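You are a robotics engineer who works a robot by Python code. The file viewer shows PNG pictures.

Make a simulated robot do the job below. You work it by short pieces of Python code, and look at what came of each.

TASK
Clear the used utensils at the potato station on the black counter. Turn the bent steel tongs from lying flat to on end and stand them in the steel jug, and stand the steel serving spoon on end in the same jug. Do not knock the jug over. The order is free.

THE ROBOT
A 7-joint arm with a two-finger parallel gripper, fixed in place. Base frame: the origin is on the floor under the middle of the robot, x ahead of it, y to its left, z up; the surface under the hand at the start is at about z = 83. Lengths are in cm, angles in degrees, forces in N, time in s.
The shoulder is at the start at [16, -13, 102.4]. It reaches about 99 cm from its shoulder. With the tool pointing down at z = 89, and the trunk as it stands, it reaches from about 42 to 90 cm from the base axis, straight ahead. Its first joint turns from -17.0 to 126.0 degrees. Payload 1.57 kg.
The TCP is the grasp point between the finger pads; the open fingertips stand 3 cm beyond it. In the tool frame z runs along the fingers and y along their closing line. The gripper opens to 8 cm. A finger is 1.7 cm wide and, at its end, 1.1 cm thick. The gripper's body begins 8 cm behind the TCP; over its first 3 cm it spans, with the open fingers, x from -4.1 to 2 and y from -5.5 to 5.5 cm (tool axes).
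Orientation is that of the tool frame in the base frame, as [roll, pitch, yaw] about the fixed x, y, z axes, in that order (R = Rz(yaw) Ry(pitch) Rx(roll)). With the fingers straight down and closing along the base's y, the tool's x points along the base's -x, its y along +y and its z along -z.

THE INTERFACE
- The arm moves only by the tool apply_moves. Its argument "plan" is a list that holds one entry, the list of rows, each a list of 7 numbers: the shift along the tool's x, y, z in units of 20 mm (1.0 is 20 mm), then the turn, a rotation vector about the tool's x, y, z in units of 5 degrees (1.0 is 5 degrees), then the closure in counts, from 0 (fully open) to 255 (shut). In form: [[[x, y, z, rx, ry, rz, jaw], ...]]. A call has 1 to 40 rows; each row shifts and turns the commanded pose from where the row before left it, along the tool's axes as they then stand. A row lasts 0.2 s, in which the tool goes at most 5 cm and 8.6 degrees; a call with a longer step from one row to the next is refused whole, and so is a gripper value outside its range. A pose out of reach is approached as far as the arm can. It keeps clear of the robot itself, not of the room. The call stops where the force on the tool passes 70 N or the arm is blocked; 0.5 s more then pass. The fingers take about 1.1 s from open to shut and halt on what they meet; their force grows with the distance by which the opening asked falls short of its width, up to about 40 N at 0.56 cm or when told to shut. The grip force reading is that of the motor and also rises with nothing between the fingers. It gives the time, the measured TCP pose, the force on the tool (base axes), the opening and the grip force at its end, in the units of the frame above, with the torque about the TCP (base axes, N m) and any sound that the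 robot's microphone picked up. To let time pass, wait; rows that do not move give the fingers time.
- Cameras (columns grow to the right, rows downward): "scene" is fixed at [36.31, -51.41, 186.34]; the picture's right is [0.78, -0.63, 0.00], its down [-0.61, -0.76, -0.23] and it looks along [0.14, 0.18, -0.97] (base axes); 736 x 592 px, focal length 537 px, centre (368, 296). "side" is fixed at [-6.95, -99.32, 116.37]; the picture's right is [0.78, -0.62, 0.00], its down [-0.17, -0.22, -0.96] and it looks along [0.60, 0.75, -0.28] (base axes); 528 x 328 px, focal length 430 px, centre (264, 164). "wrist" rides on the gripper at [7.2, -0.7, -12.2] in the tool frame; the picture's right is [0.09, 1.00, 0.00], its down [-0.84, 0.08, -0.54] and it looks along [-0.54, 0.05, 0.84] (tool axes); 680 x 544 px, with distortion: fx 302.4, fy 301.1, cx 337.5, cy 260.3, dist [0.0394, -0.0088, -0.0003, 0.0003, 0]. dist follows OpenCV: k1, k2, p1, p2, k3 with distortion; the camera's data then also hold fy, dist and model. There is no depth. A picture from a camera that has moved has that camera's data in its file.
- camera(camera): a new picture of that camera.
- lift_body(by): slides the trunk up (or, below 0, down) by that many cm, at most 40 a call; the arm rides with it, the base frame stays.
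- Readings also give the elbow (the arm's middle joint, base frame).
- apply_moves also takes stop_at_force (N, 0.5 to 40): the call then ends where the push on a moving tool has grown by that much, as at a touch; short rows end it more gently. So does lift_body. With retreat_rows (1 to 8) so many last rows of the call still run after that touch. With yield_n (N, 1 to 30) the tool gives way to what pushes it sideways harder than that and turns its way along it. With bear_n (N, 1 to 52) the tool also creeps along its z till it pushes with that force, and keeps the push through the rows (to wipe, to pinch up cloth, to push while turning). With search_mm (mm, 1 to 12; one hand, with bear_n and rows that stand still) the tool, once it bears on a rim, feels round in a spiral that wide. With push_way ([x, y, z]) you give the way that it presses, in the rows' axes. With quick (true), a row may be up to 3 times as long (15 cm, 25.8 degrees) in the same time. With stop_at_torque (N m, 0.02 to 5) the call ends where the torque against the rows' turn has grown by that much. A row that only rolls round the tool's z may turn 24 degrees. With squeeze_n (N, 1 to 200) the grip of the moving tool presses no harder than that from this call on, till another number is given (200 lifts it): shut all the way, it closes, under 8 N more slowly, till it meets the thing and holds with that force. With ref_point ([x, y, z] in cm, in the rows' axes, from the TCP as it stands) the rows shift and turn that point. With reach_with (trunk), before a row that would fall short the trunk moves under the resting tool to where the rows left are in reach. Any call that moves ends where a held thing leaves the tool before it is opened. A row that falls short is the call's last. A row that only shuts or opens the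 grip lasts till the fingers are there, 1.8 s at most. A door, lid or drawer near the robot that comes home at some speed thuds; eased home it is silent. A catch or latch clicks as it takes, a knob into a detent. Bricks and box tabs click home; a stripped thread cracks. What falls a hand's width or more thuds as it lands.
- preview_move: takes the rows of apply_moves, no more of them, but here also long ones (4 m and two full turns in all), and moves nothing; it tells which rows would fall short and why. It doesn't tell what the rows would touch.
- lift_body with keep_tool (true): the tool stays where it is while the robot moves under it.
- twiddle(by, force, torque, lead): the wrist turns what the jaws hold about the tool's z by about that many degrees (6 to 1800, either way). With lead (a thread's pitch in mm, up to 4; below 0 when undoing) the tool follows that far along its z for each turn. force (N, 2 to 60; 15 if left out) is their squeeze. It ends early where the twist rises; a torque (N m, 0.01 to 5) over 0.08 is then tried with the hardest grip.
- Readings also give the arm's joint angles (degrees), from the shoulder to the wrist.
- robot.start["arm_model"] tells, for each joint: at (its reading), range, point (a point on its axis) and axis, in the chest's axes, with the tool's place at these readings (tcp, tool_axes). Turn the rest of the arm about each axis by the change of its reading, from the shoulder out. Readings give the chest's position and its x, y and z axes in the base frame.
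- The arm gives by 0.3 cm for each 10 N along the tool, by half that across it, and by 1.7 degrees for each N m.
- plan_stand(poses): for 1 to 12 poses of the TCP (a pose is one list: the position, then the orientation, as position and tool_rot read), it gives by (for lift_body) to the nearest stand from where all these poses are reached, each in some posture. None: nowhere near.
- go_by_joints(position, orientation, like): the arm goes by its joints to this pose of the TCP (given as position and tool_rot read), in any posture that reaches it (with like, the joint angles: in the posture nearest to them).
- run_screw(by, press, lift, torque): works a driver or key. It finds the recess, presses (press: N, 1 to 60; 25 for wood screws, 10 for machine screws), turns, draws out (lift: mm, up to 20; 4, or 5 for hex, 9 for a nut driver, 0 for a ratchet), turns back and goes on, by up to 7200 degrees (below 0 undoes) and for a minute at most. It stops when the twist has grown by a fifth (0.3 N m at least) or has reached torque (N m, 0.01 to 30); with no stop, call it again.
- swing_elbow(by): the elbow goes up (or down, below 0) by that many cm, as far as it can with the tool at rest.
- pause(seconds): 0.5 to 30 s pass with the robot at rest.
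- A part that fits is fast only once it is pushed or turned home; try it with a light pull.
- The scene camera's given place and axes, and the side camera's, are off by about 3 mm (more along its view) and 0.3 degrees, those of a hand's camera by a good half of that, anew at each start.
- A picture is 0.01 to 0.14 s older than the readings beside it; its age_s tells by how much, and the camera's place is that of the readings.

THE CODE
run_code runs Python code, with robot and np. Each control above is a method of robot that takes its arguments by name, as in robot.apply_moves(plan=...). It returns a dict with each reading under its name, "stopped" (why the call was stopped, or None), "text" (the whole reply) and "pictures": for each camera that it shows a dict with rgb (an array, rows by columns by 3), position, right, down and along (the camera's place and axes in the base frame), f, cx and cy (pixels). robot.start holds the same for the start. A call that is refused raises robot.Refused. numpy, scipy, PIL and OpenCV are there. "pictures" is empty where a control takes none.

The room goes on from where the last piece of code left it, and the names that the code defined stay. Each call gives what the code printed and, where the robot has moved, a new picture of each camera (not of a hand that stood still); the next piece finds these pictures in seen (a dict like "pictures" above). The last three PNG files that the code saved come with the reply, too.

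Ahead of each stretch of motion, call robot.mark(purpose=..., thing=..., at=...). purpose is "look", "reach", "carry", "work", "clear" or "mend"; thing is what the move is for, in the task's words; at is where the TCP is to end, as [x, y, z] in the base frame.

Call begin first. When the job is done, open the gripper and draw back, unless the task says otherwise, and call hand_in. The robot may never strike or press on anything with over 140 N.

Request:
begin()

```text
The code runs in /workdir/runs/start0.
clock: 0.0
position: [70.9, -3.55, 107.77]
tool_rot: [-180.0, 0.0, -180.0]
force: [0.6, -0.2, -0.4]
ft_torque: [0.02, 0.03, -0.01]
opening: 7.97
grasp_force: 0.0
joint angles: [-10.9, 24.8, -1.5, 82.8, 0.7, 72.4, 9.3]
elbow: [36.0, -8.9, 137.42]
trunk travel left (down, up): [-59.9, 19.1]
chest position: [16.08, -0.01, 102.31]
chest axes: [[1.0, 0.0004, -0.0005], [-0.0004, 1.0, -0.0003], [0.0005, 0.0003, 1.0]]
at 0 s; pictures: scene, wrist, side
```

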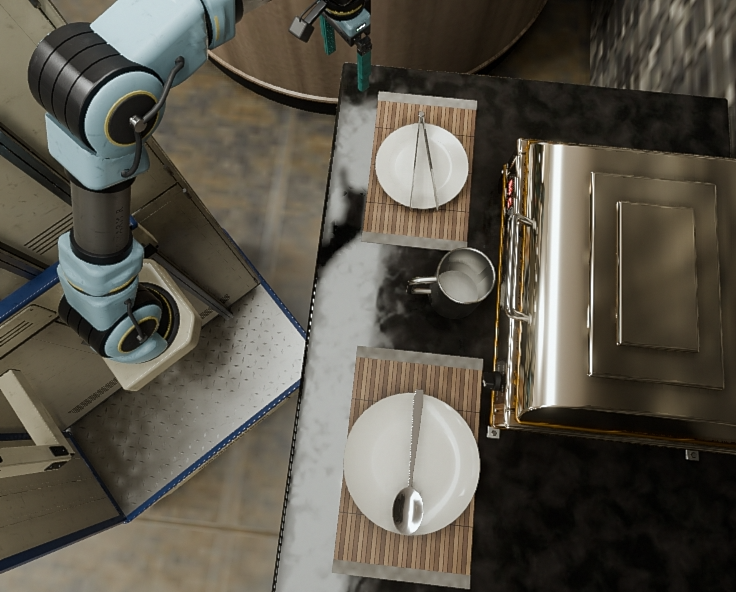

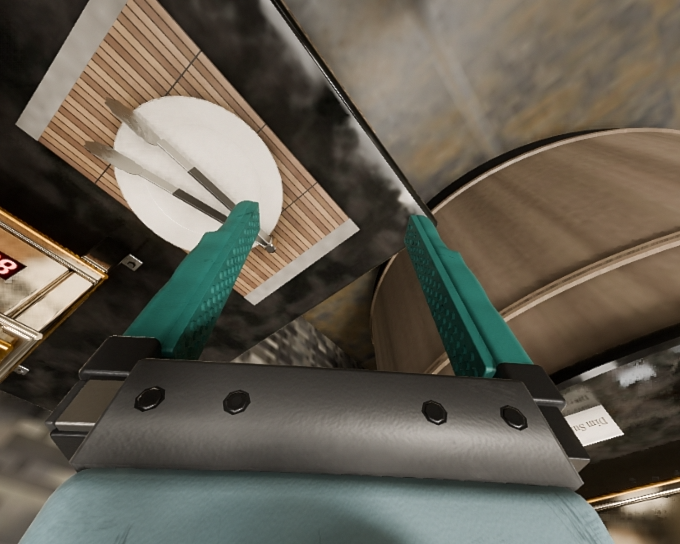

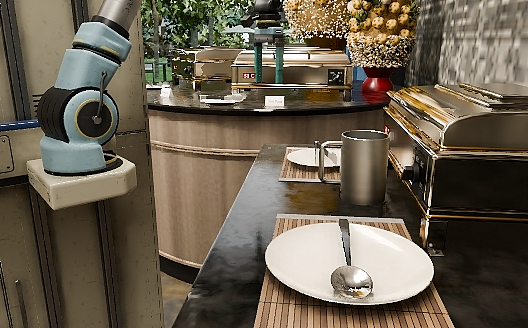

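```python
import numpy as np, cv2
from PIL import Image
S=robot.start
print(S.keys())
print(S['arm_model'])
P=S['pictures']
for k,v in P.items():
    print(k,{a:(b if a!='rgb' else b.shape) for a,b in v.items()})
def crop(p,x0,y0,x1,y1,s,name):
    im=Image.fromarray(p['rgb'][y0:y1,x0:x1]).resize(((x1-x0)*s,(y1-y0)*s),Image.BICUBIC); im.save(name)
crop(P['scene'],350,80,530,330,5,'a.png')
crop(P['scene'],330,340,530,580,5,'b.png')
crop(P['side'],250,110,450,320,5,'c.png')
```

```text
dict_keys(['stopped', 'text', 'clock', 'position', 'tool_rot', 'force', 'ft_torque', 'opening', 'grasp_force', 'joint angles', 'elbow', 'trunk travel left (down, up)', 'chest position', 'chest axes', 'pictures', 'arm_model'])
{'at': [-10.86, 24.81, -1.54, 82.78, 0.66, 72.42, 9.27], 'range': [[-15.0, 124.0], [-18.0, 155.0], [-147.0, 147.0], [2.0, 147.0], [-164.0, 164.0], [-115.0, 115.0], [-172.0, 172.0]], 'point': [[-0.05, -13.03, -9.96], [-0.06, -13.03, 0.04], [4.92, -12.08, 11.02], [20.02, -9.29, 34.98], [31.94, -7.3, 35.26], [54.79, -3.57, 27.93], [54.8, -3.57, 20.93]], 'axis': [[0.0005, 0.0003, -1.0], [-0.1885, 0.9821, 0.0002], [0.4117, 0.0788, 0.9079], [-0.1645, 0.9863, -0.0111], [0.941, 0.1536, -0.3015], [-0.1611, 0.9869, -0.0001], [0.0006, 0.0, -1.0]], 'slides': [False, False, False, False, False, False, False], 'tcp': [54.81, -3.57, 5.43], 'tool_axes': [[-1.0, -0.0001, -0.0006], [-0.0001, 1.0, 0.0], [0.0006, 0.0, -1.0]]}
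scene {'position': array([ 36.31, -51.41, 186.34]), 'right': array([ 0.7794, -0.6265,  0.    ]), 'down': array([-0.6098, -0.7586, -0.2293]), 'along': array([ 0.1437,  0.1787, -0.9734]), 'f': 536.7, 'cx': 368.0, 'cy': 296.0, 'age_s': 0.033, 'rgb': (592, 736, 3)}
wrist {'position': array([ 63.76,  -4.19, 119.9 ]), 'right': array([-9.220e-02,  9.957e-01, -7.000e-04]), 'down': array([0.8371, 0.0778, 0.5414]), 'along': array([ 0.5393,  0.0494, -0.8407]), 'f': 302.4, 'cx': 337.5, 'cy': 260.3, 'fy': 301.1, 'dist': array([ 0.0394, -0.0088, -0.0003,  0.0003,  0.    ]), 'model': 'radial', 'age_s': 0.044, 'rgb': (544, 680, 3)}
side {'position': array([ -6.95, -99.32, 116.37]), 'right': array([ 0.7824, -0.6227,  0.    ]), 'down': array([-0.1738, -0.2184, -0.9603]), 'along': array([ 0.598 ,  0.7513, -0.2791]), 'f': 429.7, 'cx': 264.0, 'cy': 164.0, 'age_s': 0.037, 'rgb': (328, 528, 3)}
at 0 s; pictures: a.png, b.png, c.png
```

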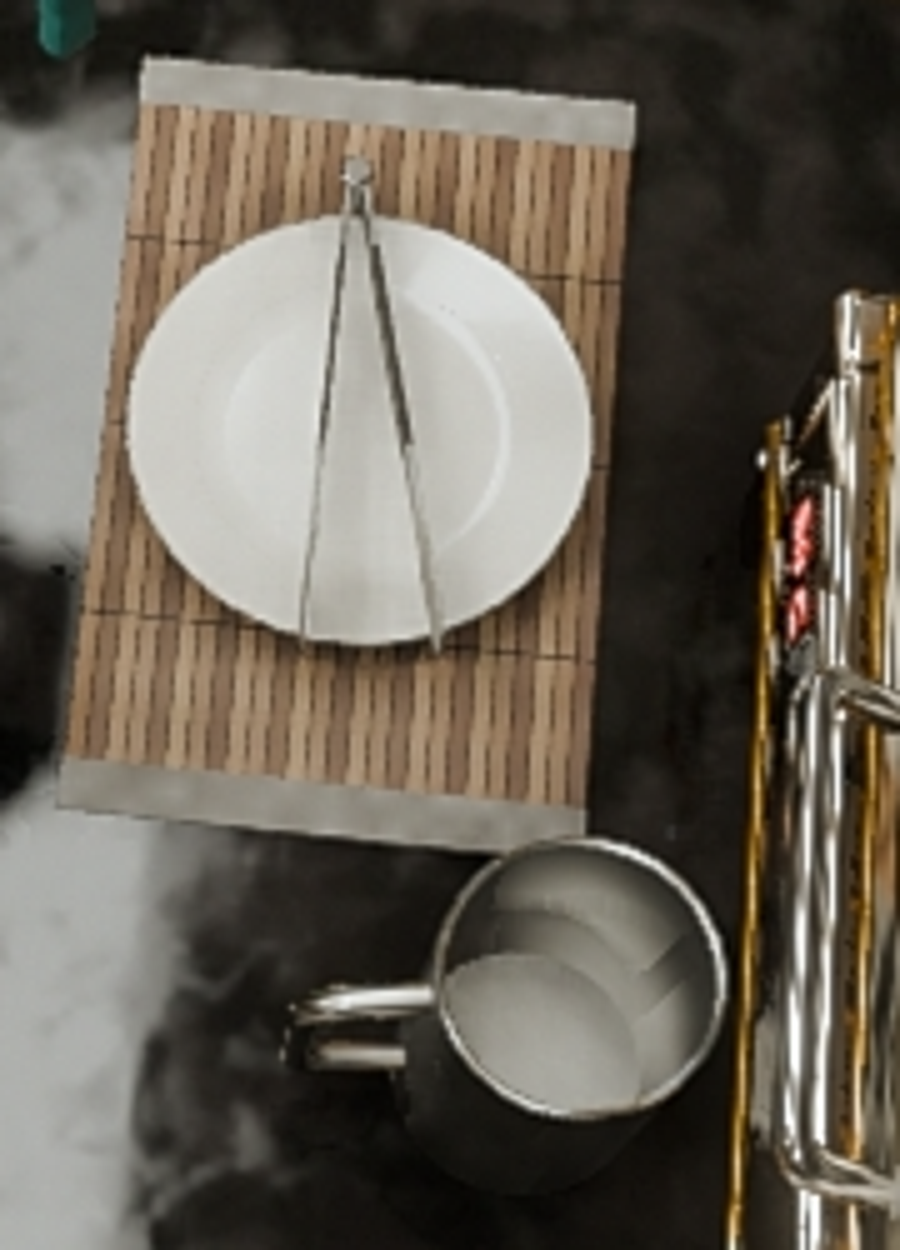

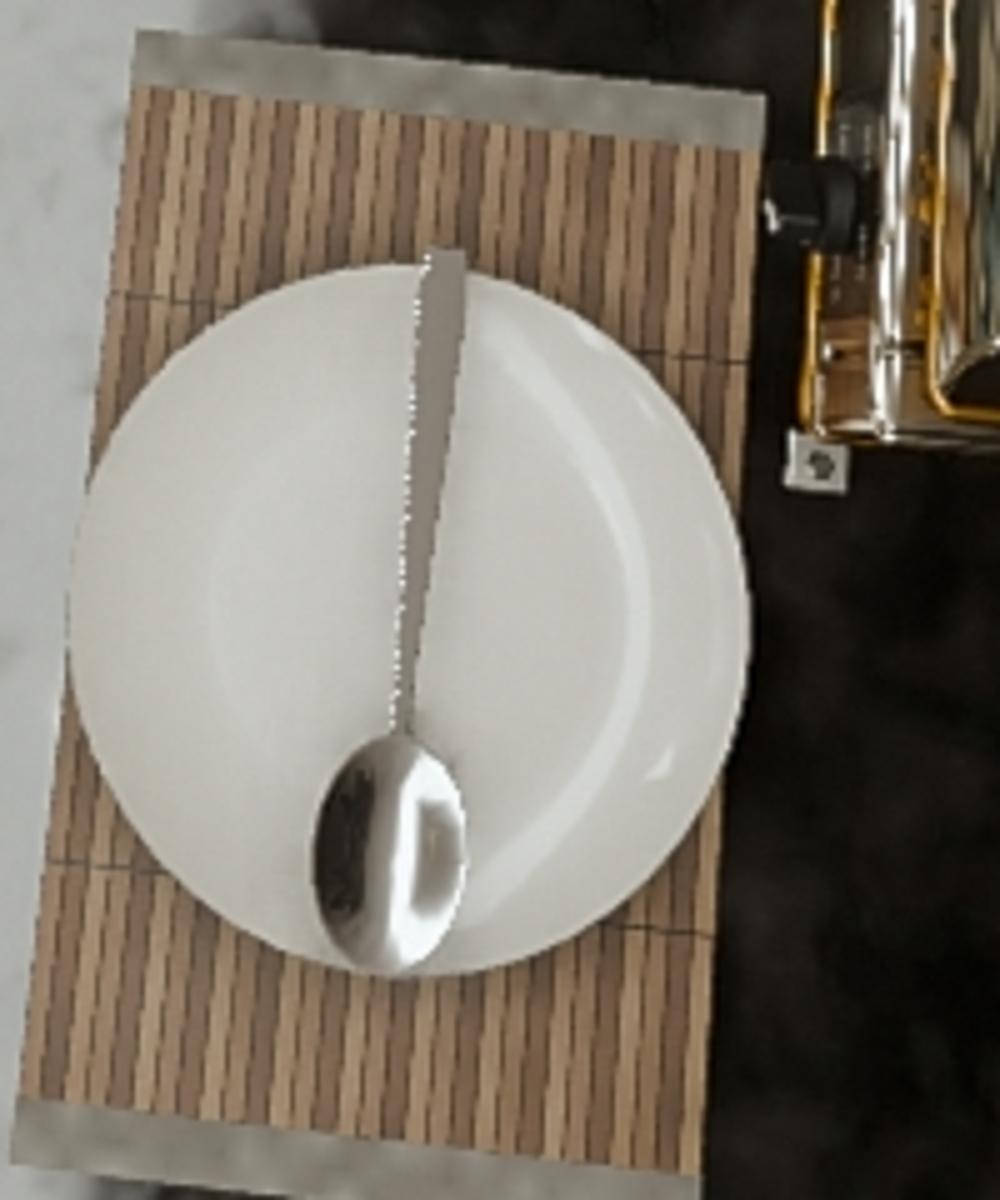

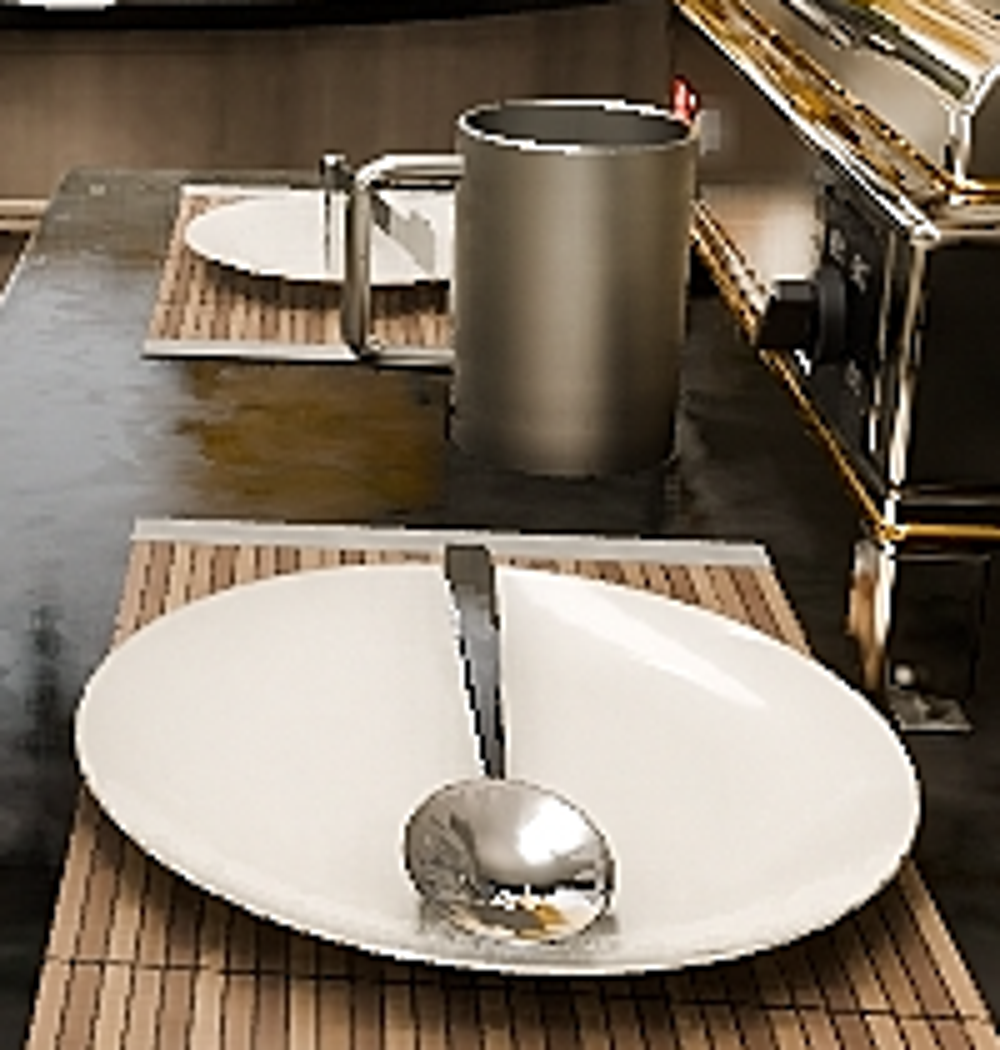

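```python
def ray(p,u,v):
    if 'dist' in p:
        K=np.array([[p['f'],0,p['cx']],[0,p['fy'],p['cy']],[0,0,1]])
        x,y=cv2.undistortPoints(np.array([[[u,v]]],float),K,np.array(p['dist']))[0,0]
    else:
        x=(u-p['cx'])/p['f'];y=(v-p['cy'])/p['f']
    d=np.array(p['along'])+x*np.array(p['right'])+y*np.array(p['down'])
    return np.array(p['position'],float),d/np.linalg.norm(d)
def onz(p,u,v,z):
    o,d=ray(p,u,v); return o+d*(z-o[2])/d[2]
def tri(*obs):
    A=np.zeros((3,3));b=np.zeros(3);rs=[ray(*o) for o in obs]
    for o,d in rs:
        M=np.eye(3)-np.outer(d,d);A+=M;b+=M@o
    X=np.linalg.solve(A,b)
    return X.round(2),[round(float(np.linalg.norm(np.cross(X-o,d))),2) for o,d in rs]
def proj(p,X):
    X=np.atleast_2d(X)-np.array(p['position'])
    c=np.stack([X@p['right'],X@p['down'],X@p['along']],1)
    if 'dist' in p:
        K=np.array([[p['f'],0,p['cx']],[0,p['fy'],p['cy']],[0,0,1]])
        return cv2.projectPoints(c,np.zeros(3),np.zeros(3),K,np.array(p['dist']))[0][:,0]
    return np.stack([p['cx']+p['f']*c[:,0]/c[:,2],p['cy']+p['f']*c[:,1]/c[:,2]],1)
np.set_printoptions(precision=2,suppress=True,linewidth=150)
def avg(cam,n=8):
    ims=[robot.camera(camera=cam)['pictures'][cam] for _ in range(n)]
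    p=dict(ims[-1]); p['rgb']=np.mean([i['rgb'].astype(float) for i in ims],0).round().astype(np.uint8); return p
sc0,sd0,wr0=avg('scene'),avg('side'),avg('wrist')
print(robot.camera(camera='scene')['text'])
crop(wr0,60,70,320,290,5,'a.png')
crop(sd0,275,125,395,215,10,'b.png')
crop(sc0,390,100,460,220,10,'c.png')
A=lambda x,y:(sc0,350+(x+.5)/5-.5,80+(y+.5)/5-.5)
B=lambda x,y:(sc0,330+(x+.5)/5-.5,340+(y+.5)/5-.5)
C=lambda x,y:(sd0,250+(x+.5)/5-.5,110+(y+.5)/5-.5)
print('mat2 corners',tri(B(137,30),C(135,520)),tri(B(766,96),C(763,546)))
print('mat1 corners',tri(A(57,805),C(142,356)),tri(A(143,56),C(183,186),(wr0,359,229)), tri(A(635,102),(wr0,254,305)))
print('spoon end',tri(B(447,249),C(467,545)),'neck',tri(B(403,732),C(496,778)),'tip',tri(B(385,975),C(520,943)))
print('hinge',tri(A(357,170),C(335,160)))
print('jug',tri(A(581,977),C(577,126)))
```

```text
taken
mat2 corners (array([ 43.91, -39.  ,  83.24]), [0.27, 0.27]) (array([ 61.06, -56.1 ,  83.28]), [0.19, 0.19])
mat1 corners (array([ 57.96, -22.76,  82.92]), [0.34, 0.34]) (array([81.76,  0.87, 83.53]), [0.68, 0.27, 0.52]) (array([ 95.89, -13.99,  84.76]), [0.25, 0.25])
spoon end (array([ 47.55, -52.87,  85.88]), [0.25, 0.25]) neck (array([ 35.39, -64.75,  86.2 ]), [0.18, 0.18]) tip (array([ 29.75, -70.45,  86.24]), [0.12, 0.12])
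hinge (array([84.19, -9.88, 86.59]), [0.3, 0.3])
jug (array([ 65.14, -42.8 ,  96.89]), [0.18, 0.18])
at 0 s; pictures: a.png, b.png, c.png
```

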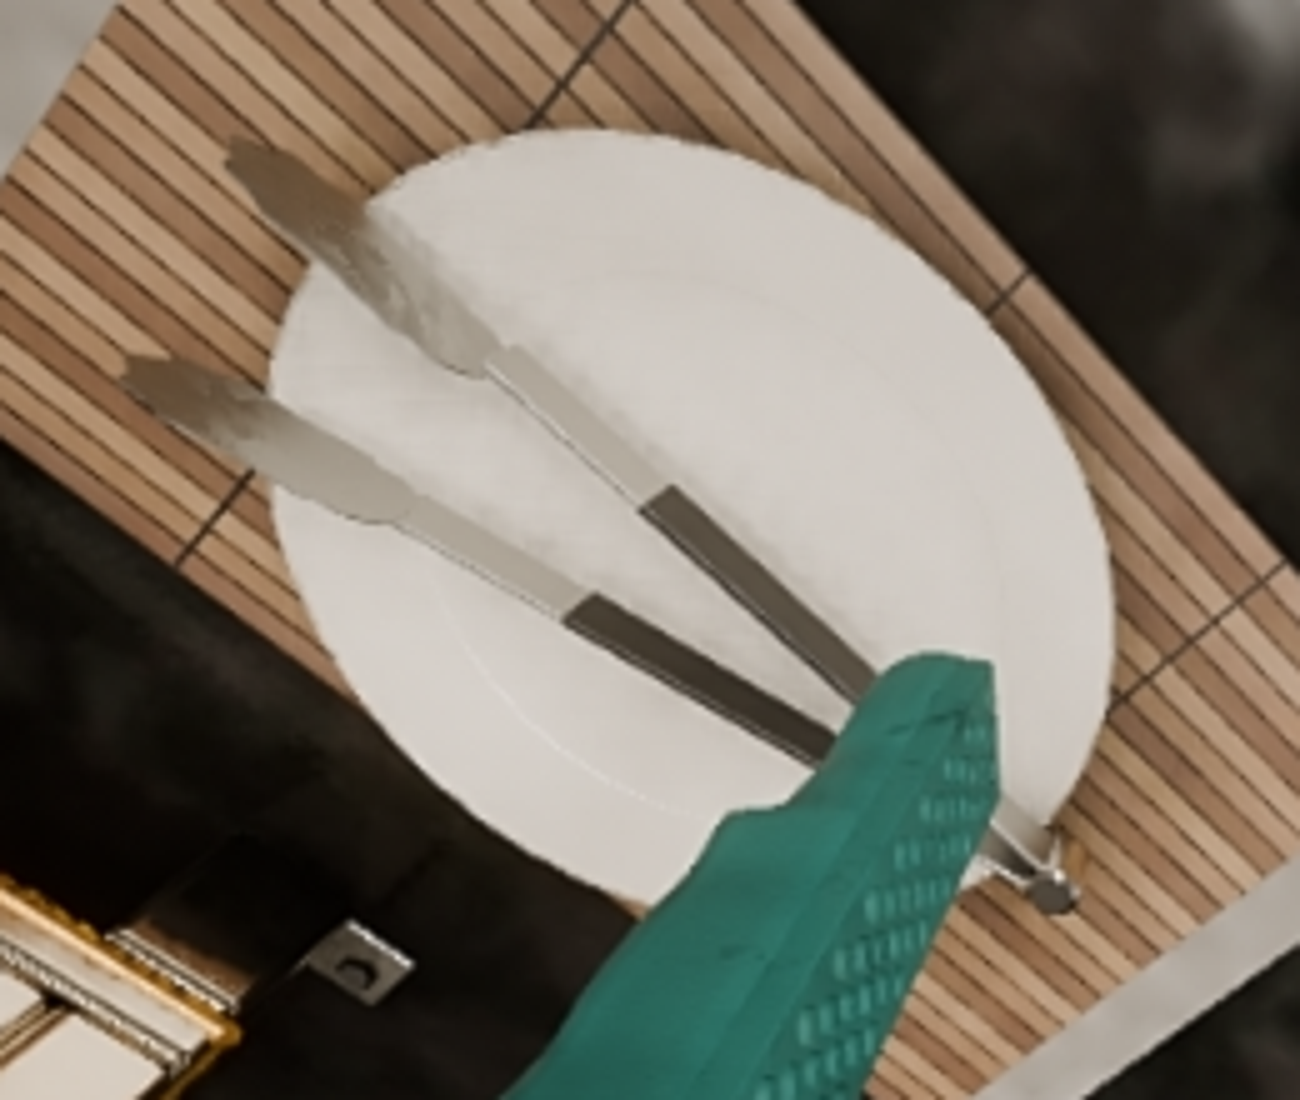

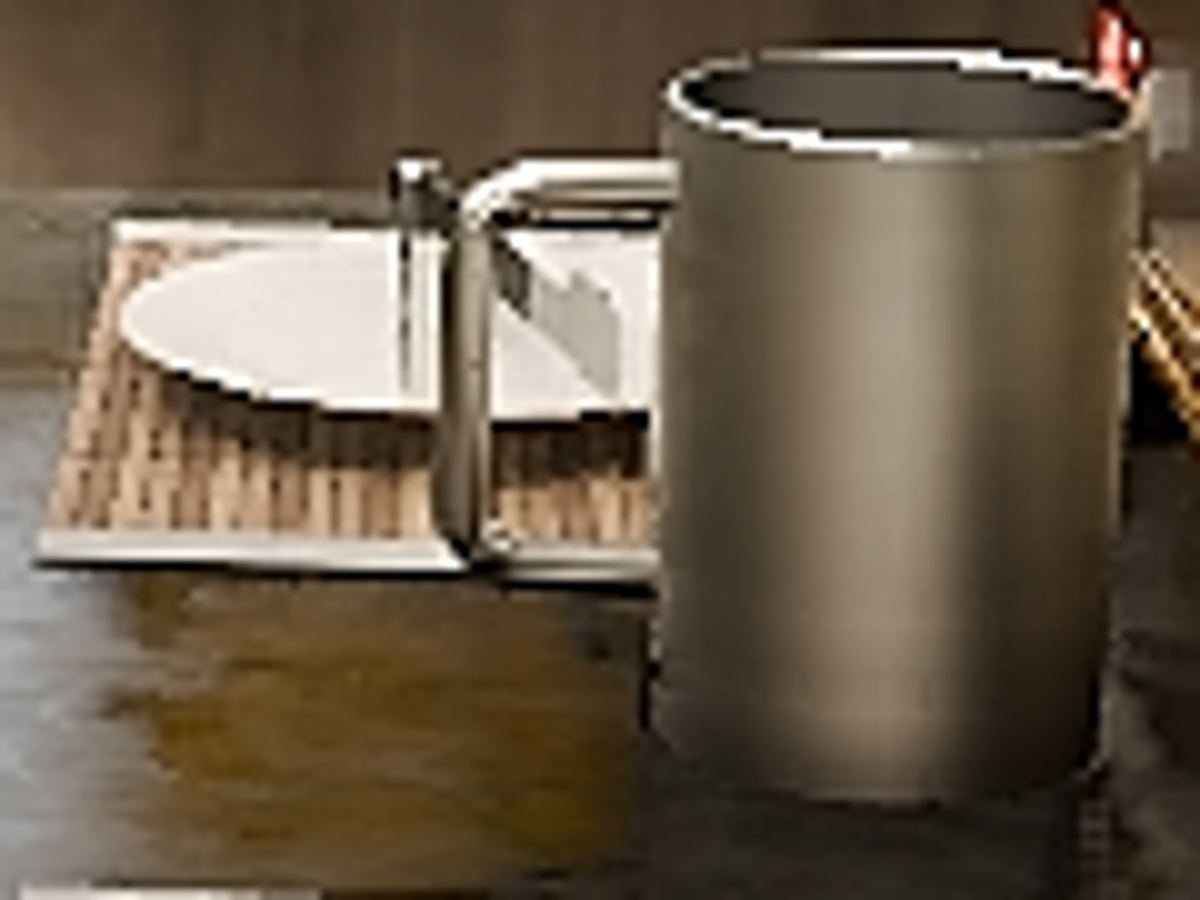

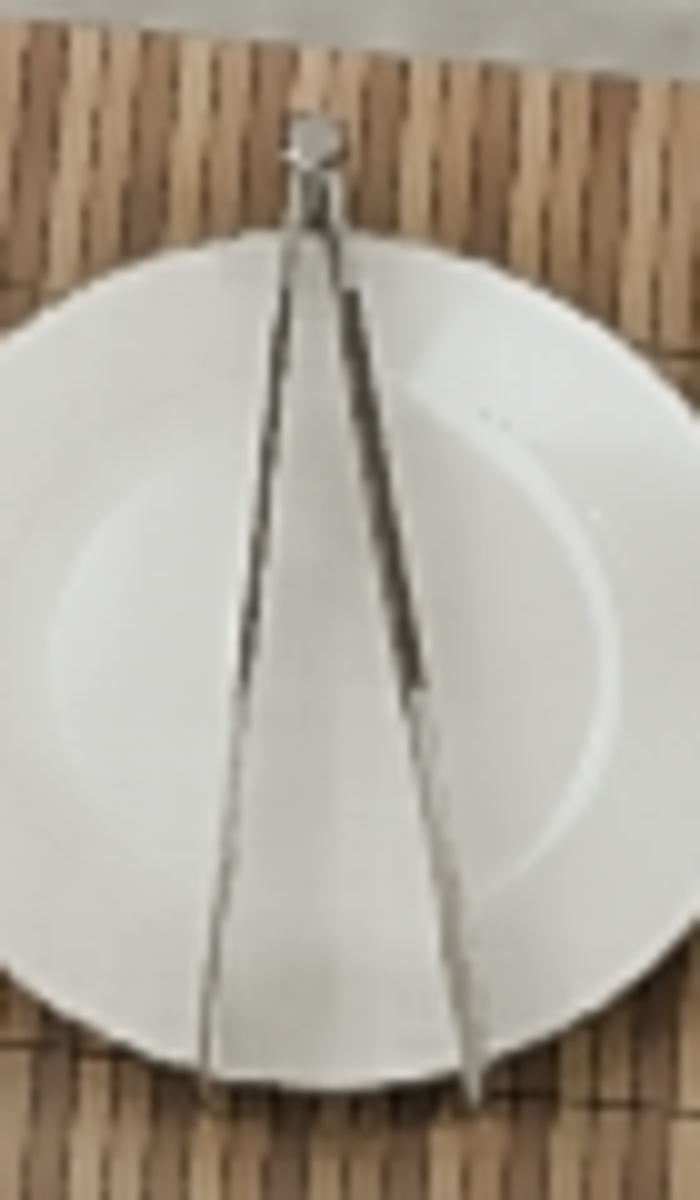

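```python
W=lambda x,y:(wr0,60+(x+.5)/5-.5,70+(y+.5)/5-.5)
D=lambda x,y:(sd0,275+(x+.5)/10-.5,125+(y+.5)/10-.5)
E=lambda x,y:(sc0,390+(x+.5)/10-.5,100+(y+.5)/10-.5)
print('hinge top',tri(E(316,140),W(1052,893)),tri(E(316,140),W(1052,893),D(418,165)))
print('tipL',tri(E(205,1105),W(228,148)))
print('tipR',tri(E(474,1105),W(124,370)), tri(E(474,1105),W(124,370),D(618,375)))
print('gripL end top',tri(E(243,690),W(643,510)))
print('gripR end top',tri(E(418,688),W(566,622)))
from scipy.optimize import least_squares
def fitcircle(obs,x0):
    def res(x):
        r=[]
        for p,u,v in obs:
            t=np.linspace(0,2*np.pi,1440)
            q=proj(p,np.stack([x[0]+x[3]*np.cos(t),x[1]+x[3]*np.sin(t),x[2]+0*t],1))
            d=np.linalg.norm(q-[u,v],axis=1);i=min(max(d.argmin(),1),1438)
            tg=q[i+1]-q[i-1];tg/=np.linalg.norm(tg)
            e=q[i]-[u,v]
            r.append(e[0]*tg[1]-e[1]*tg[0])
        return r
    s=least_squares(res,x0,diff_step=1e-4);return s.x,np.array(s.fun)
print('jug',*fitcircle([A(581,838),A(729,985),A(590,1119),A(433,975),A(480,873),A(690,885),A(690,1076),A(475,1070),D(665,92),D(1148,110),D(900,50),D(900,158),D(750,58),D(750,140)],[65,-43,97,5]))
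print('plate1',*fitcircle([A(128,420),A(593,440),A(360,644),A(330,214),A(200,270),A(520,275),A(190,570),A(530,580),W(590,128),W(1114,620),W(268,420),W(900,222),W(400,760),W(600,900),D(120,315),D(400,415),D(300,240)],[77,-17,85,10]))
print('plate2',*fitcircle([B(68,620),B(752,630),B(400,262),B(430,976),B(170,362),B(650,365),B(170,875),B(660,862),C(76,730),C(920,800),C(440,563),C(600,973),C(250,890),C(750,620)],[39,-61,86,13]))
for n,(u,v),(a,b) in [('chafer corner',(493,427),(437,156)),('lid corner top',(521,420),(443,148))]:
    print(n,tri((sc0,u,v),(sd0,a,b)))
for n,u,v,z in [('cnt corner',344,63,83),('cnt near',273,590,83),('chafer far',519,139,100),('foot',493,432,83),('lid top',545,145,108),('lid top',545,410,108),('handle',508,210,105),('handle',508,315,105)]:
    print(n,onz(sc0,u,v,z))
crop(sd0,360,60,528,260,6,'a.png')
crop(sc0,460,120,736,470,3,'b.png')
```

```text
hinge top (array([ 82.96, -10.56,  88.6 ]), [0.08, 0.08]) (array([ 83.68, -10.49,  87.21]), [0.51, 0.35, 0.28])
tipL (array([ 68.38, -25.06,  87.94]), [0.29, 0.29])
tipR (array([ 72.54, -28.33,  87.94]), [0.34, 0.34]) (array([ 72.81, -28.59,  86.83]), [0.56, 0.63, 0.44])
gripL end top (array([ 74.43, -18.77,  88.14]), [0.16, 0.16])
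gripR end top (array([ 77.15, -20.9 ,  88.07]), [0.12, 0.12])
jug [ 65.1  -42.7   96.86   5.08] [-0.28 -0.23 -0.14  0.67  0.05  0.04 -0.51  0.08 -1.24  1.02  0.68  0.08  0.14 -0.09]
plate1 [ 77.22 -18.59  85.68   9.47] [ 1.86 -1.55  0.04  1.43  1.83 -0.22  0.96 -1.2  -1.13 -3.21 -0.72  1.16  1.73  1.45  0.53  2.99 -2.16]
plate2 [ 38.3  -61.76  85.71  12.23] [ 1.46 -0.9   0.37  0.19  0.88  0.11  1.95 -1.41 -2.17  0.77 -1.49  1.86 -2.74  0.51]
chafer corner (array([ 51.97, -65.43,  99.11]), [1.29, 1.29])
lid corner top (array([ 55.15, -66.04, 100.16]), [0.09, 0.09])
cnt corner [80.49 11.98 83.  ]
cnt near [  5.44 -63.25  83.  ]
chafer far [ 87.88 -30.04 100.  ]
foot [ 53.41 -67.38  83.  ]
lid top [ 85.64 -35.42 108.  ]
lid top [ 57.1 -65.9 108. ]
handle [ 74.93 -39.53 105.  ]
handle [ 63.28 -52.37 105.  ]
at 0 s; pictures: a.png, b.png
```

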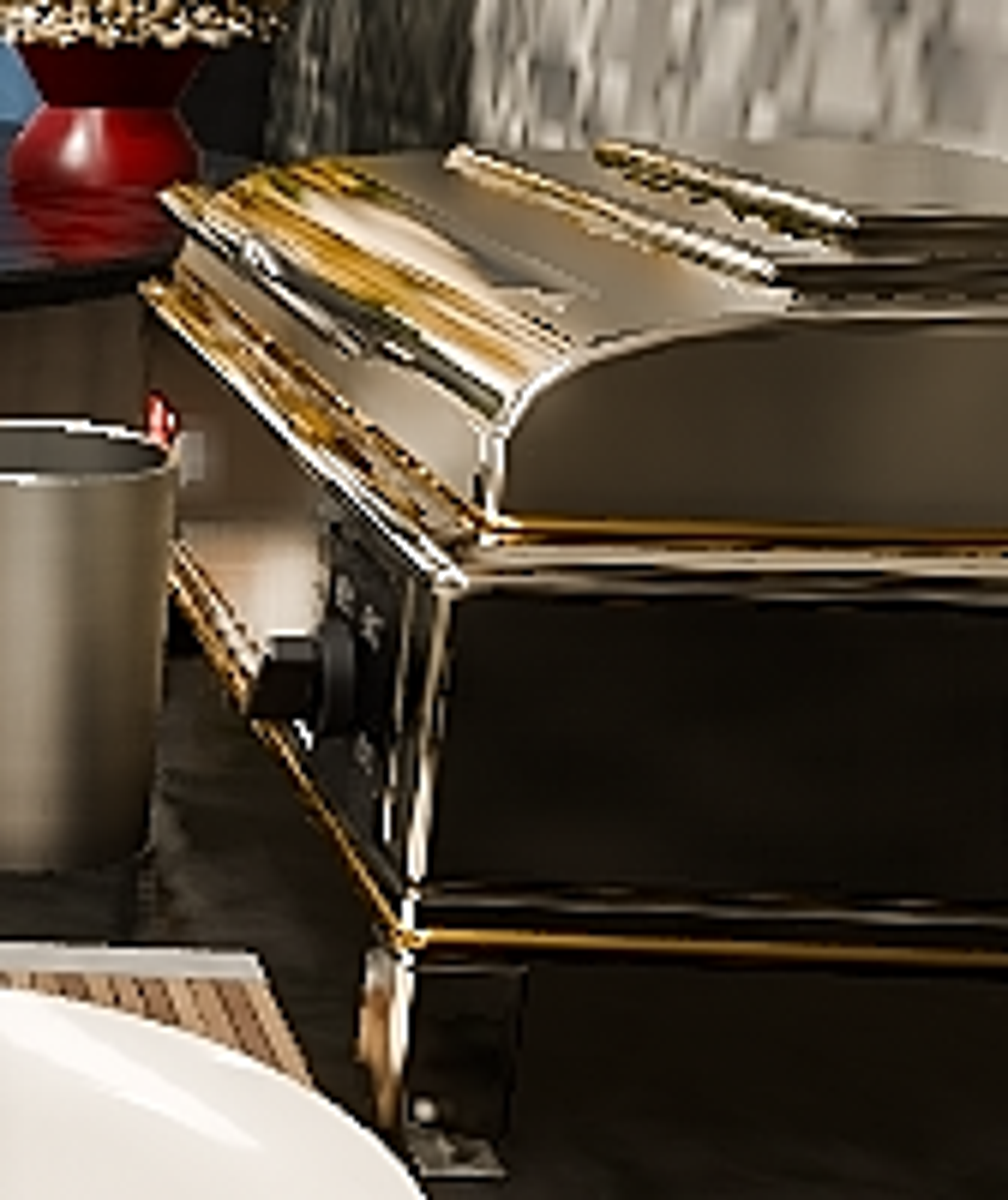

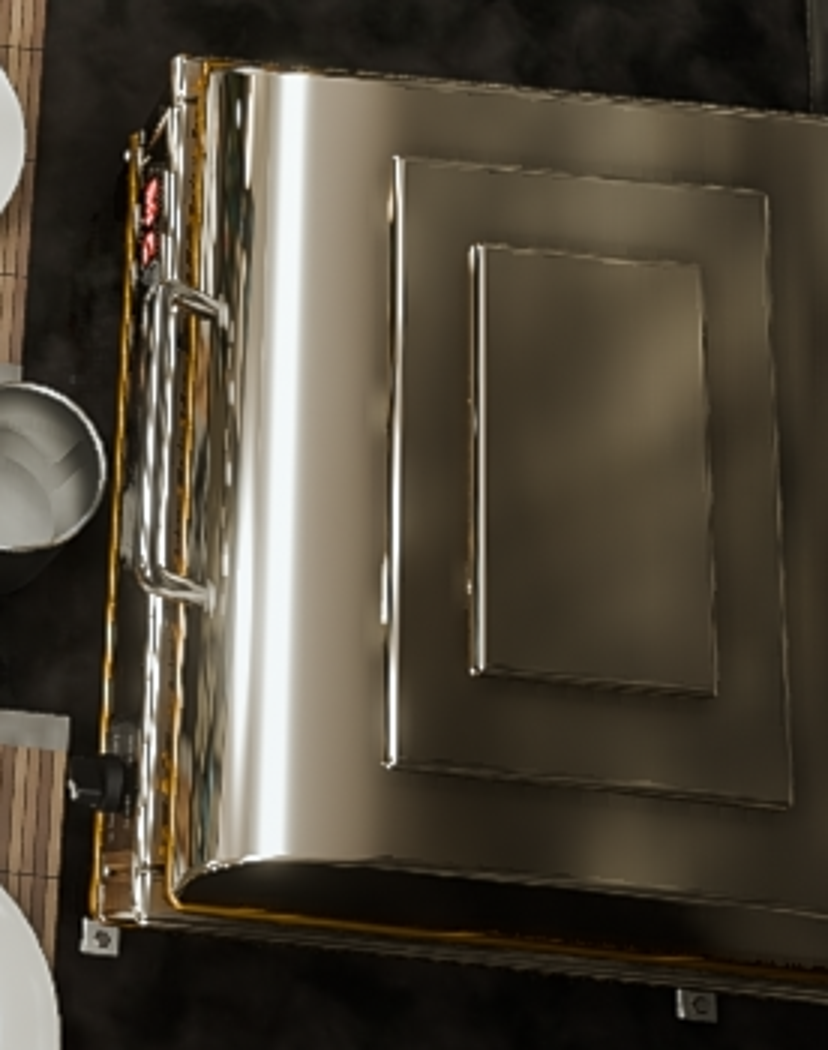

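```python
from scipy.spatial.transform import Rotation as Rot, Slerp
Z=np.array([0,0,1.])
def az(a): return np.array([np.cos(np.radians(a)),np.sin(np.radians(a)),0])
def frame(x,z):
    x=x/np.linalg.norm(x);z=z/np.linalg.norm(z);return np.stack([x,np.cross(z,x),z],1)
def Rgrasp(a,al):
    d=az(a);al=np.radians(al);return frame(np.cos(al)*d+np.sin(al)*Z,-np.cos(al)*Z+np.sin(al)*d)
def Rplace(a,al):
    h=az(a);al=np.radians(al);return frame(-np.cos(al)*Z-np.sin(al)*h,np.cos(al)*h-np.sin(al)*Z)
rpy=lambda R:Rot.from_matrix(R).as_euler('xyz',degrees=True)
Rof=lambda r:Rot.from_euler('xyz',r['tool_rot'],degrees=True).as_matrix()
AM=S['arm_model']
def fk(q,chest=np.array(S['chest position'])):
    R=np.eye(3);t=np.zeros(3);pts=[]
    for i in range(7):
        a=np.array(AM['axis'][i]);p=np.array(AM['point'][i])
        pts.append(R@p+t+chest)
        Ri=Rot.from_rotvec(a/np.linalg.norm(a)*np.radians(q[i]-AM['at'][i])).as_matrix()
        t=t+R@(p-Ri@p);R=R@Ri
    return R@np.array(AM['tcp'])+t+chest,R@np.array(AM['tool_axes']).T,np.array(pts)
rng=np.array(AM['range'])
def ik(p,R,q0):
    def res(q):
        a,b,_=fk(q);return np.r_[a-p,30*Rot.from_matrix(b@R.T).as_rotvec(),0.01*(q-q0)]
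    s=least_squares(res,np.clip(q0,rng[:,0]+.01,rng[:,1]-.01),bounds=(rng[:,0],rng[:,1]));return s.x,np.linalg.norm(s.fun[:6])
def torows(p,R,poses,jaw):
    rows=[];jaw=np.broadcast_to(jaw,len(poses))
    for (p1,R1),j in zip(poses,jaw):
        rows.append([float(v) for v in np.r_[R.T@(p1-p)/2,np.degrees(Rot.from_matrix(R.T@R1).as_rotvec())/5,j]]);p,R=p1,R1
    return rows
def line(p0,R0,p1,R1,n,ease=True):
    s=np.arange(1,n+1)/n
    if ease:s=0.5-0.5*np.cos(np.pi*s)
    w=Rot.from_matrix(R0.T@R1).as_rotvec()
    return [(p0+(p1-p0)*t,R0@Rot.from_rotvec(w*t).as_matrix()) for t in s]
J=np.array([65.1,-42.7,0])
for al in (20,30):
  for ha in (0,-20):
    q=np.array(AM['at']);p,R=np.array(S['position']),Rof(S)
    G1=np.array([83.3,-10.5,86.4])+5.5*az(232);G2=np.array([47.55,-52.87,86])+7*az(224.6)
    keys=[(G1,Rgrasp(232,al)),(G1+10*Z,Rgrasp(232,al)),(J+116*Z,Rplace(ha,al)),(J+99.2*Z+3.5*az(ha),Rplace(ha,al+10)),(J+106*Z-8*az(ha),Rplace(ha,al+10)),(G2+12*Z,Rgrasp(224.6,al)),(G2,Rgrasp(224.6,al)),(G2+14*Z,Rgrasp(224.6,al)),(J+118*Z,Rplace(ha,al)),(J+101*Z-4.5*az(ha),Rplace(ha,al-10))]
    print('al',al,'ha',ha)
    for g,R1 in keys:
        p1=g-2*R1[:,2];em=0
        for pp,RR in line(p,R,p1,R1,10,False):
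            q,e=ik(pp,RR,q);em=max(em,e)
        p,R=p1,R1;print(p1,q.round(0),round(em,2),'elbow',fk(q)[2][3].round(0),'wrist',fk(q)[2][5].round(0))
crop(P['scene'],270,0,400,110,7,'a.png')
crop(P['side'],225,0,315,100,8,'b.png')
```

```text
al 20 ha 0
[ 80.33 -14.3   88.28] [ -3.  56.   3.  61. -17.  78. -42.] 0.0 elbow [ 51. -11. 122.] wrist [ 85.  -8. 109.]
[ 80.33 -14.3   98.28] [ -3.  51.   3.  54. -17.  89. -45.] 0.0 elbow [ 50. -11. 125.] wrist [ 85.  -8. 119.]
[ 63.22 -42.7  116.68] [  54.    6.    6.  119.   96.   45. -121.] 0.02 elbow [ 21. -19. 142.] wrist [ 42. -43. 124.]
[ 66.87 -42.7  100.2 ] [  49.   23.    6.  122.  110.   37. -142.] 0.0 elbow [ 29. -27. 138.] wrist [ 47. -43. 111.]
[ 55.37 -42.7  107.  ] [  57.    7.    1.  131.   91.   46. -129.] 0.0 elbow [ 21. -20. 142.] wrist [ 36. -43. 118.]
[ 43.05 -57.3   99.88] [ 36.  23. -18. 102. -16.  54. -88.] 0.01 elbow [ 31. -25. 138.] wrist [ 49. -52. 121.]
[ 43.05 -57.3   87.88] [ 36.  34. -18. 108. -16.  39. -83.] 0.0 elbow [ 36. -29. 134.] wrist [ 49. -52. 109.]
[ 43.05 -57.3  101.88] [ 36.  22. -18. 101. -16.  57. -89.] 0.0 elbow [ 30. -25. 138.] wrist [ 49. -52. 123.]
[ 63.22 -42.7  118.68] [  46.    5.   -3.  118.   93.   45. -116.] 0.01 elbow [ 21. -18. 142.] wrist [ 42. -43. 126.]
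[ 58.63 -42.7  101.35] [  51.   24.   -5.  136.  120.   71. -161.] 0.0 elbow [ 28. -29. 137.] wrist [ 36. -43. 105.]
al 20 ha -20
[ 80.33 -14.3   88.28] [ -3.  56.   3.  61. -17.  78. -42.] 0.0 elbow [ 51. -11. 122.] wrist [ 85.  -8. 109.]
[ 80.33 -14.3   98.28] [ -3.  51.   3.  54. -17.  89. -45.] 0.0 elbow [ 50. -11. 125.] wrist [ 85.  -8. 119.]
[ 63.33 -42.06 116.68] [  39.    0.    1.  126.  131.   23. -140.] 0.11 elbow [ 19. -16. 143.] wrist [ 43. -35. 124.]
[ 66.76 -43.3  100.2 ] [  34.   19.   -2.  127.  149.   29. -160.] 0.01 elbow [ 30. -23. 139.] wrist [ 48. -37. 111.]
[ 55.95 -39.37 107.  ] [  39.   -1.   -3.  141.  131.   25. -145.] 0.0 elbow [ 18. -15. 143.] wrist [ 38. -33. 118.]
[ 43.05 -57.3   99.88] [ 33.  24. -22. 102. -14.  54. -90.] 0.04 elbow [ 32. -25. 138.] wrist [ 49. -52. 121.]
[ 43.05 -57.3   87.88] [ 34.  34. -21. 108. -13.  38. -86.] 0.0 elbow [ 37. -29. 134.] wrist [ 49. -52. 109.]
[ 43.05 -57.3  101.88] [ 33.  22. -22. 100. -14.  57. -90.] 0.0 elbow [ 31. -24. 138.] wrist [ 49. -52. 123.]
[ 63.33 -42.06 118.68] [  32.   -1.   -6.  124.  124.   21. -132.] 0.06 elbow [ 18. -15. 143.] wrist [ 43. -35. 126.]
[ 59.02 -40.49 101.35] [  34.   20.   -9.  146.  156.   68. -172.] 0.02 elbow [ 30. -23. 139.] wrist [ 38. -33. 105.]
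al 30 ha 0
[ 80.53 -14.05  88.13] [ -6.  62.   0.  51. -21.  89. -41.] 0.0 elbow [ 53.  -9. 118.] wrist [ 87.  -5. 108.]
[ 80.53 -14.05  98.13] [ -6.  57.   0.  44. -21. 100. -45.] 0.0 elbow [ 52.  -9. 121.] wrist [ 87.  -5. 118.]
[ 63.37 -42.7  117.  ] [  46.    5.   -0.  114.   77.   40. -101.] 0.02 elbow [ 21. -19. 142.] wrist [ 44. -43. 128.]
[ 67.07 -42.7  100.49] [  43.   21.    2.  117.   88.   30. -118.] 0.0 elbow [ 29. -25. 139.] wrist [ 50. -43. 115.]
[ 55.57 -42.7  107.29] [  50.    5.   -4.  126.   73.   40. -109.] 0.0 elbow [ 21. -19. 142.] wrist [ 38. -43. 122.]
[ 43.28 -57.08  99.73] [ 29.  25. -22. 104. -26.  54. -77.] 0.01 elbow [ 33. -24. 137.] wrist [ 51. -49. 119.]
[ 43.28 -57.08  87.73] [ 29.  36. -22. 109. -28.  40. -70.] 0.0 elbow [ 39. -27. 133.] wrist [ 51. -49. 107.]
[ 43.28 -57.08 101.73] [ 29.  23. -22. 102. -26.  57. -79.] 0.0 elbow [ 32. -24. 138.] wrist [ 51. -49. 121.]
[ 63.37 -42.7  119.  ] [ 40.   4.  -7. 112.  73.  42. -96.] 0.01 elbow [ 21. -18. 142.] wrist [ 44. -43. 130.]
[ 58.72 -42.7  101.68] [  46.   19.   -9.  134.  114.   59. -152.] 0.01 elbow [ 27. -26. 139.] wrist [ 38. -43. 109.]
al 30 ha -20
[ 80.53 -14.05  88.13] [ -6.  62.   0.  51. -21.  89. -41.] 0.0 elbow [ 53.  -9. 118.] wrist [ 87.  -5. 108.]
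[ 80.53 -14.05  98.13] [ -6.  57.   0.  44. -21. 100. -45.] 0.0 elbow [ 52.  -9. 121.] wrist [ 87.  -5. 118.]
[ 63.47 -42.11 117.  ] [ 30.  -0.  -8. 120.  84.  15. -93.] 0.09 elbow [ 19. -15. 143.] wrist [ 45. -35. 128.]
[ 66.95 -43.37 100.49] [  25.   18.  -12.  121.  120.   17. -129.] 0.01 elbow [ 30. -21. 139.] wrist [ 51. -37. 115.]
[ 56.14 -39.44 107.29] [  29.   -2.  -11.  134.   91.   15. -104.] 0.01 elbow [ 18. -15. 143.] wrist [ 40. -34. 122.]
[ 43.28 -57.08  99.73] [ 26.  25. -26. 104. -24.  54. -79.] 0.05 elbow [ 34. -23. 137.] wrist [ 51. -49. 119.]
[ 43.28 -57.08  87.73] [ 26.  37. -26. 109. -24.  39. -72.] 0.0 elbow [ 39. -26. 132.] wrist [ 51. -49. 107.]
[ 43.28 -57.08 101.73] [ 26.  24. -26. 102. -24.  56. -80.] 0.0 elbow [ 33. -23. 138.] wrist [ 51. -49. 121.]
[ 63.47 -42.11 119.  ] [ 24.  -1. -14. 118.  72.  16. -81.] 0.04 elbow [ 18. -15. 143.] wrist [ 45. -35. 130.]
[ 59.11 -40.52 101.68] [  24.   14.  -18.  143.  151.   51. -164.] 0.04 elbow [ 28. -20. 141.] wrist [ 39. -33. 109.]
at 0 s; pictures: a.png, b.png
```

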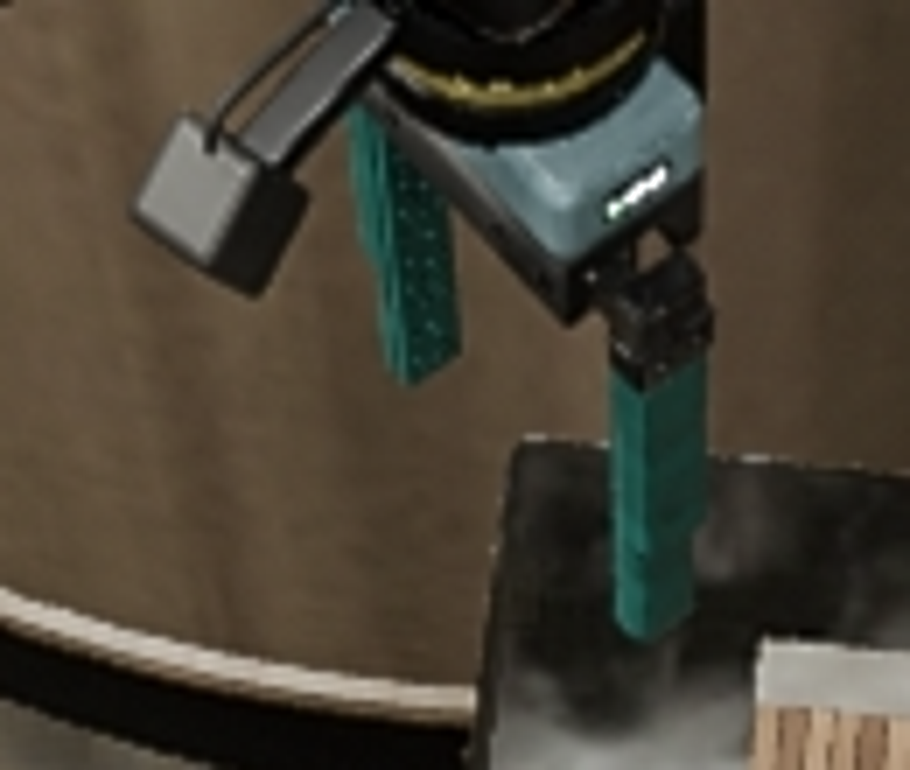

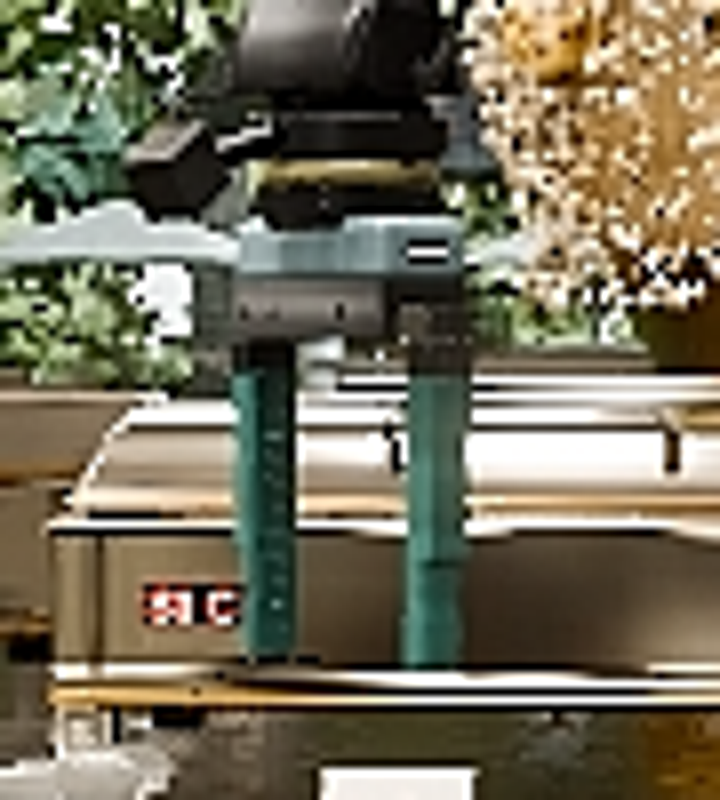

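```python
cur=dict(p=np.array(S['position']),R=Rof(S),jaw=0)
def go(poses,jaw=None,preview=False,**kw):
    if jaw is None:jaw=cur['jaw']
    rows=torows(cur['p'],cur['R'],poses,jaw)
    a=np.array(rows);print('rows',len(rows),'max step',(2*np.linalg.norm(a[:,:3],axis=1)).max().round(2),(5*np.linalg.norm(a[:,3:6],axis=1)).max().round(2))
    if preview:
        r=robot.preview_move(plan=[rows]);print(r['text']);return r
    r=robot.apply_moves(plan=[rows],**kw)
    cur.update(p=np.array(r['position']),R=Rof(r),jaw=rows[-1][6],r=r);print(r['text']);return r
G1=np.array([83.2,-10.5,86.6])+5.5*az(232);R1=Rgrasp(232,30)
pre=G1-2*R1[:,2]-3*R1[:,2]+3*Z
path=line(cur['p'],cur['R'],pre,R1,14)
pv=go(path,np.linspace(0,80,14),preview=True)
print(pv.keys())
```

```text
rows 14 max step 2.19 6.62
every row is in reach
dict_keys(['stopped', 'text', 'every row is in reach', 'pictures'])
at 0 s; pictures: scene, wrist, side
```

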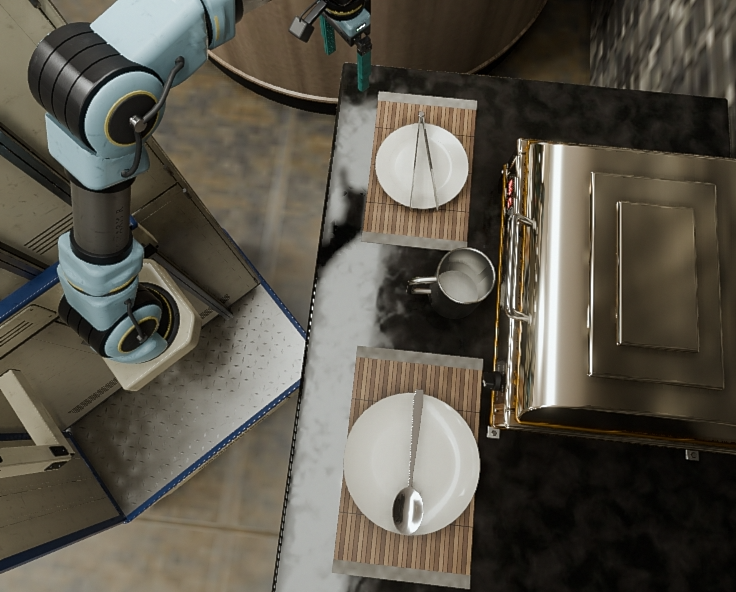

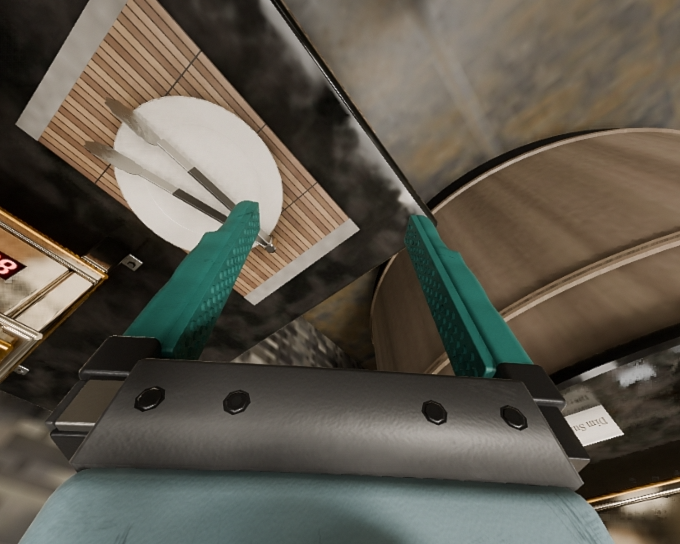

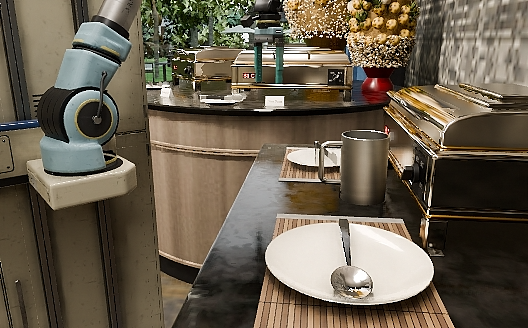

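```python
robot.mark(purpose='reach',thing='bent steel tongs',at=[float(v) for v in G1-2*R1[:,2]])
r=go(path,np.linspace(0,80,14).round())
print(pre,rpy(R1))
wr1=avg('wrist');sc1=avg('scene');sd1=avg('side')
crop(wr1,200,40,480,340,4,'a.png')
crop(sd1,275,85,395,195,8,'b.png')
```

```text
rows 14 max step 2.19 6.62
clock: 4.0
position: [81.19, -12.96, 93.89]
tool_rot: [-180.0, -29.9, -128.1]
force: [-0.3, -0.3, 0.1]
ft_torque: [0.0, -0.01, 0.0]
opening: 5.38
grasp_force: 0.1
joint angles: [-3.8, 61.1, 9.2, 43.5, -27.8, 98.6, -40.6]
elbow: [53.05, -10.14, 118.53]
joints allow a turn about the tool's z of: [220.0, -140.0]
trunk travel left (down, up): [-59.9, 19.1]
chest position: [16.09, -0.02, 102.3]
chest axes: [[1.0, 0.0, -0.0007], [0.0, 1.0, -0.0003], [0.0007, 0.0003, 1.0]]
[ 81.35 -12.86  93.93] [-180.  -30. -128.]
at 4 s; pictures: scene, wrist, side, a.png, b.png
```

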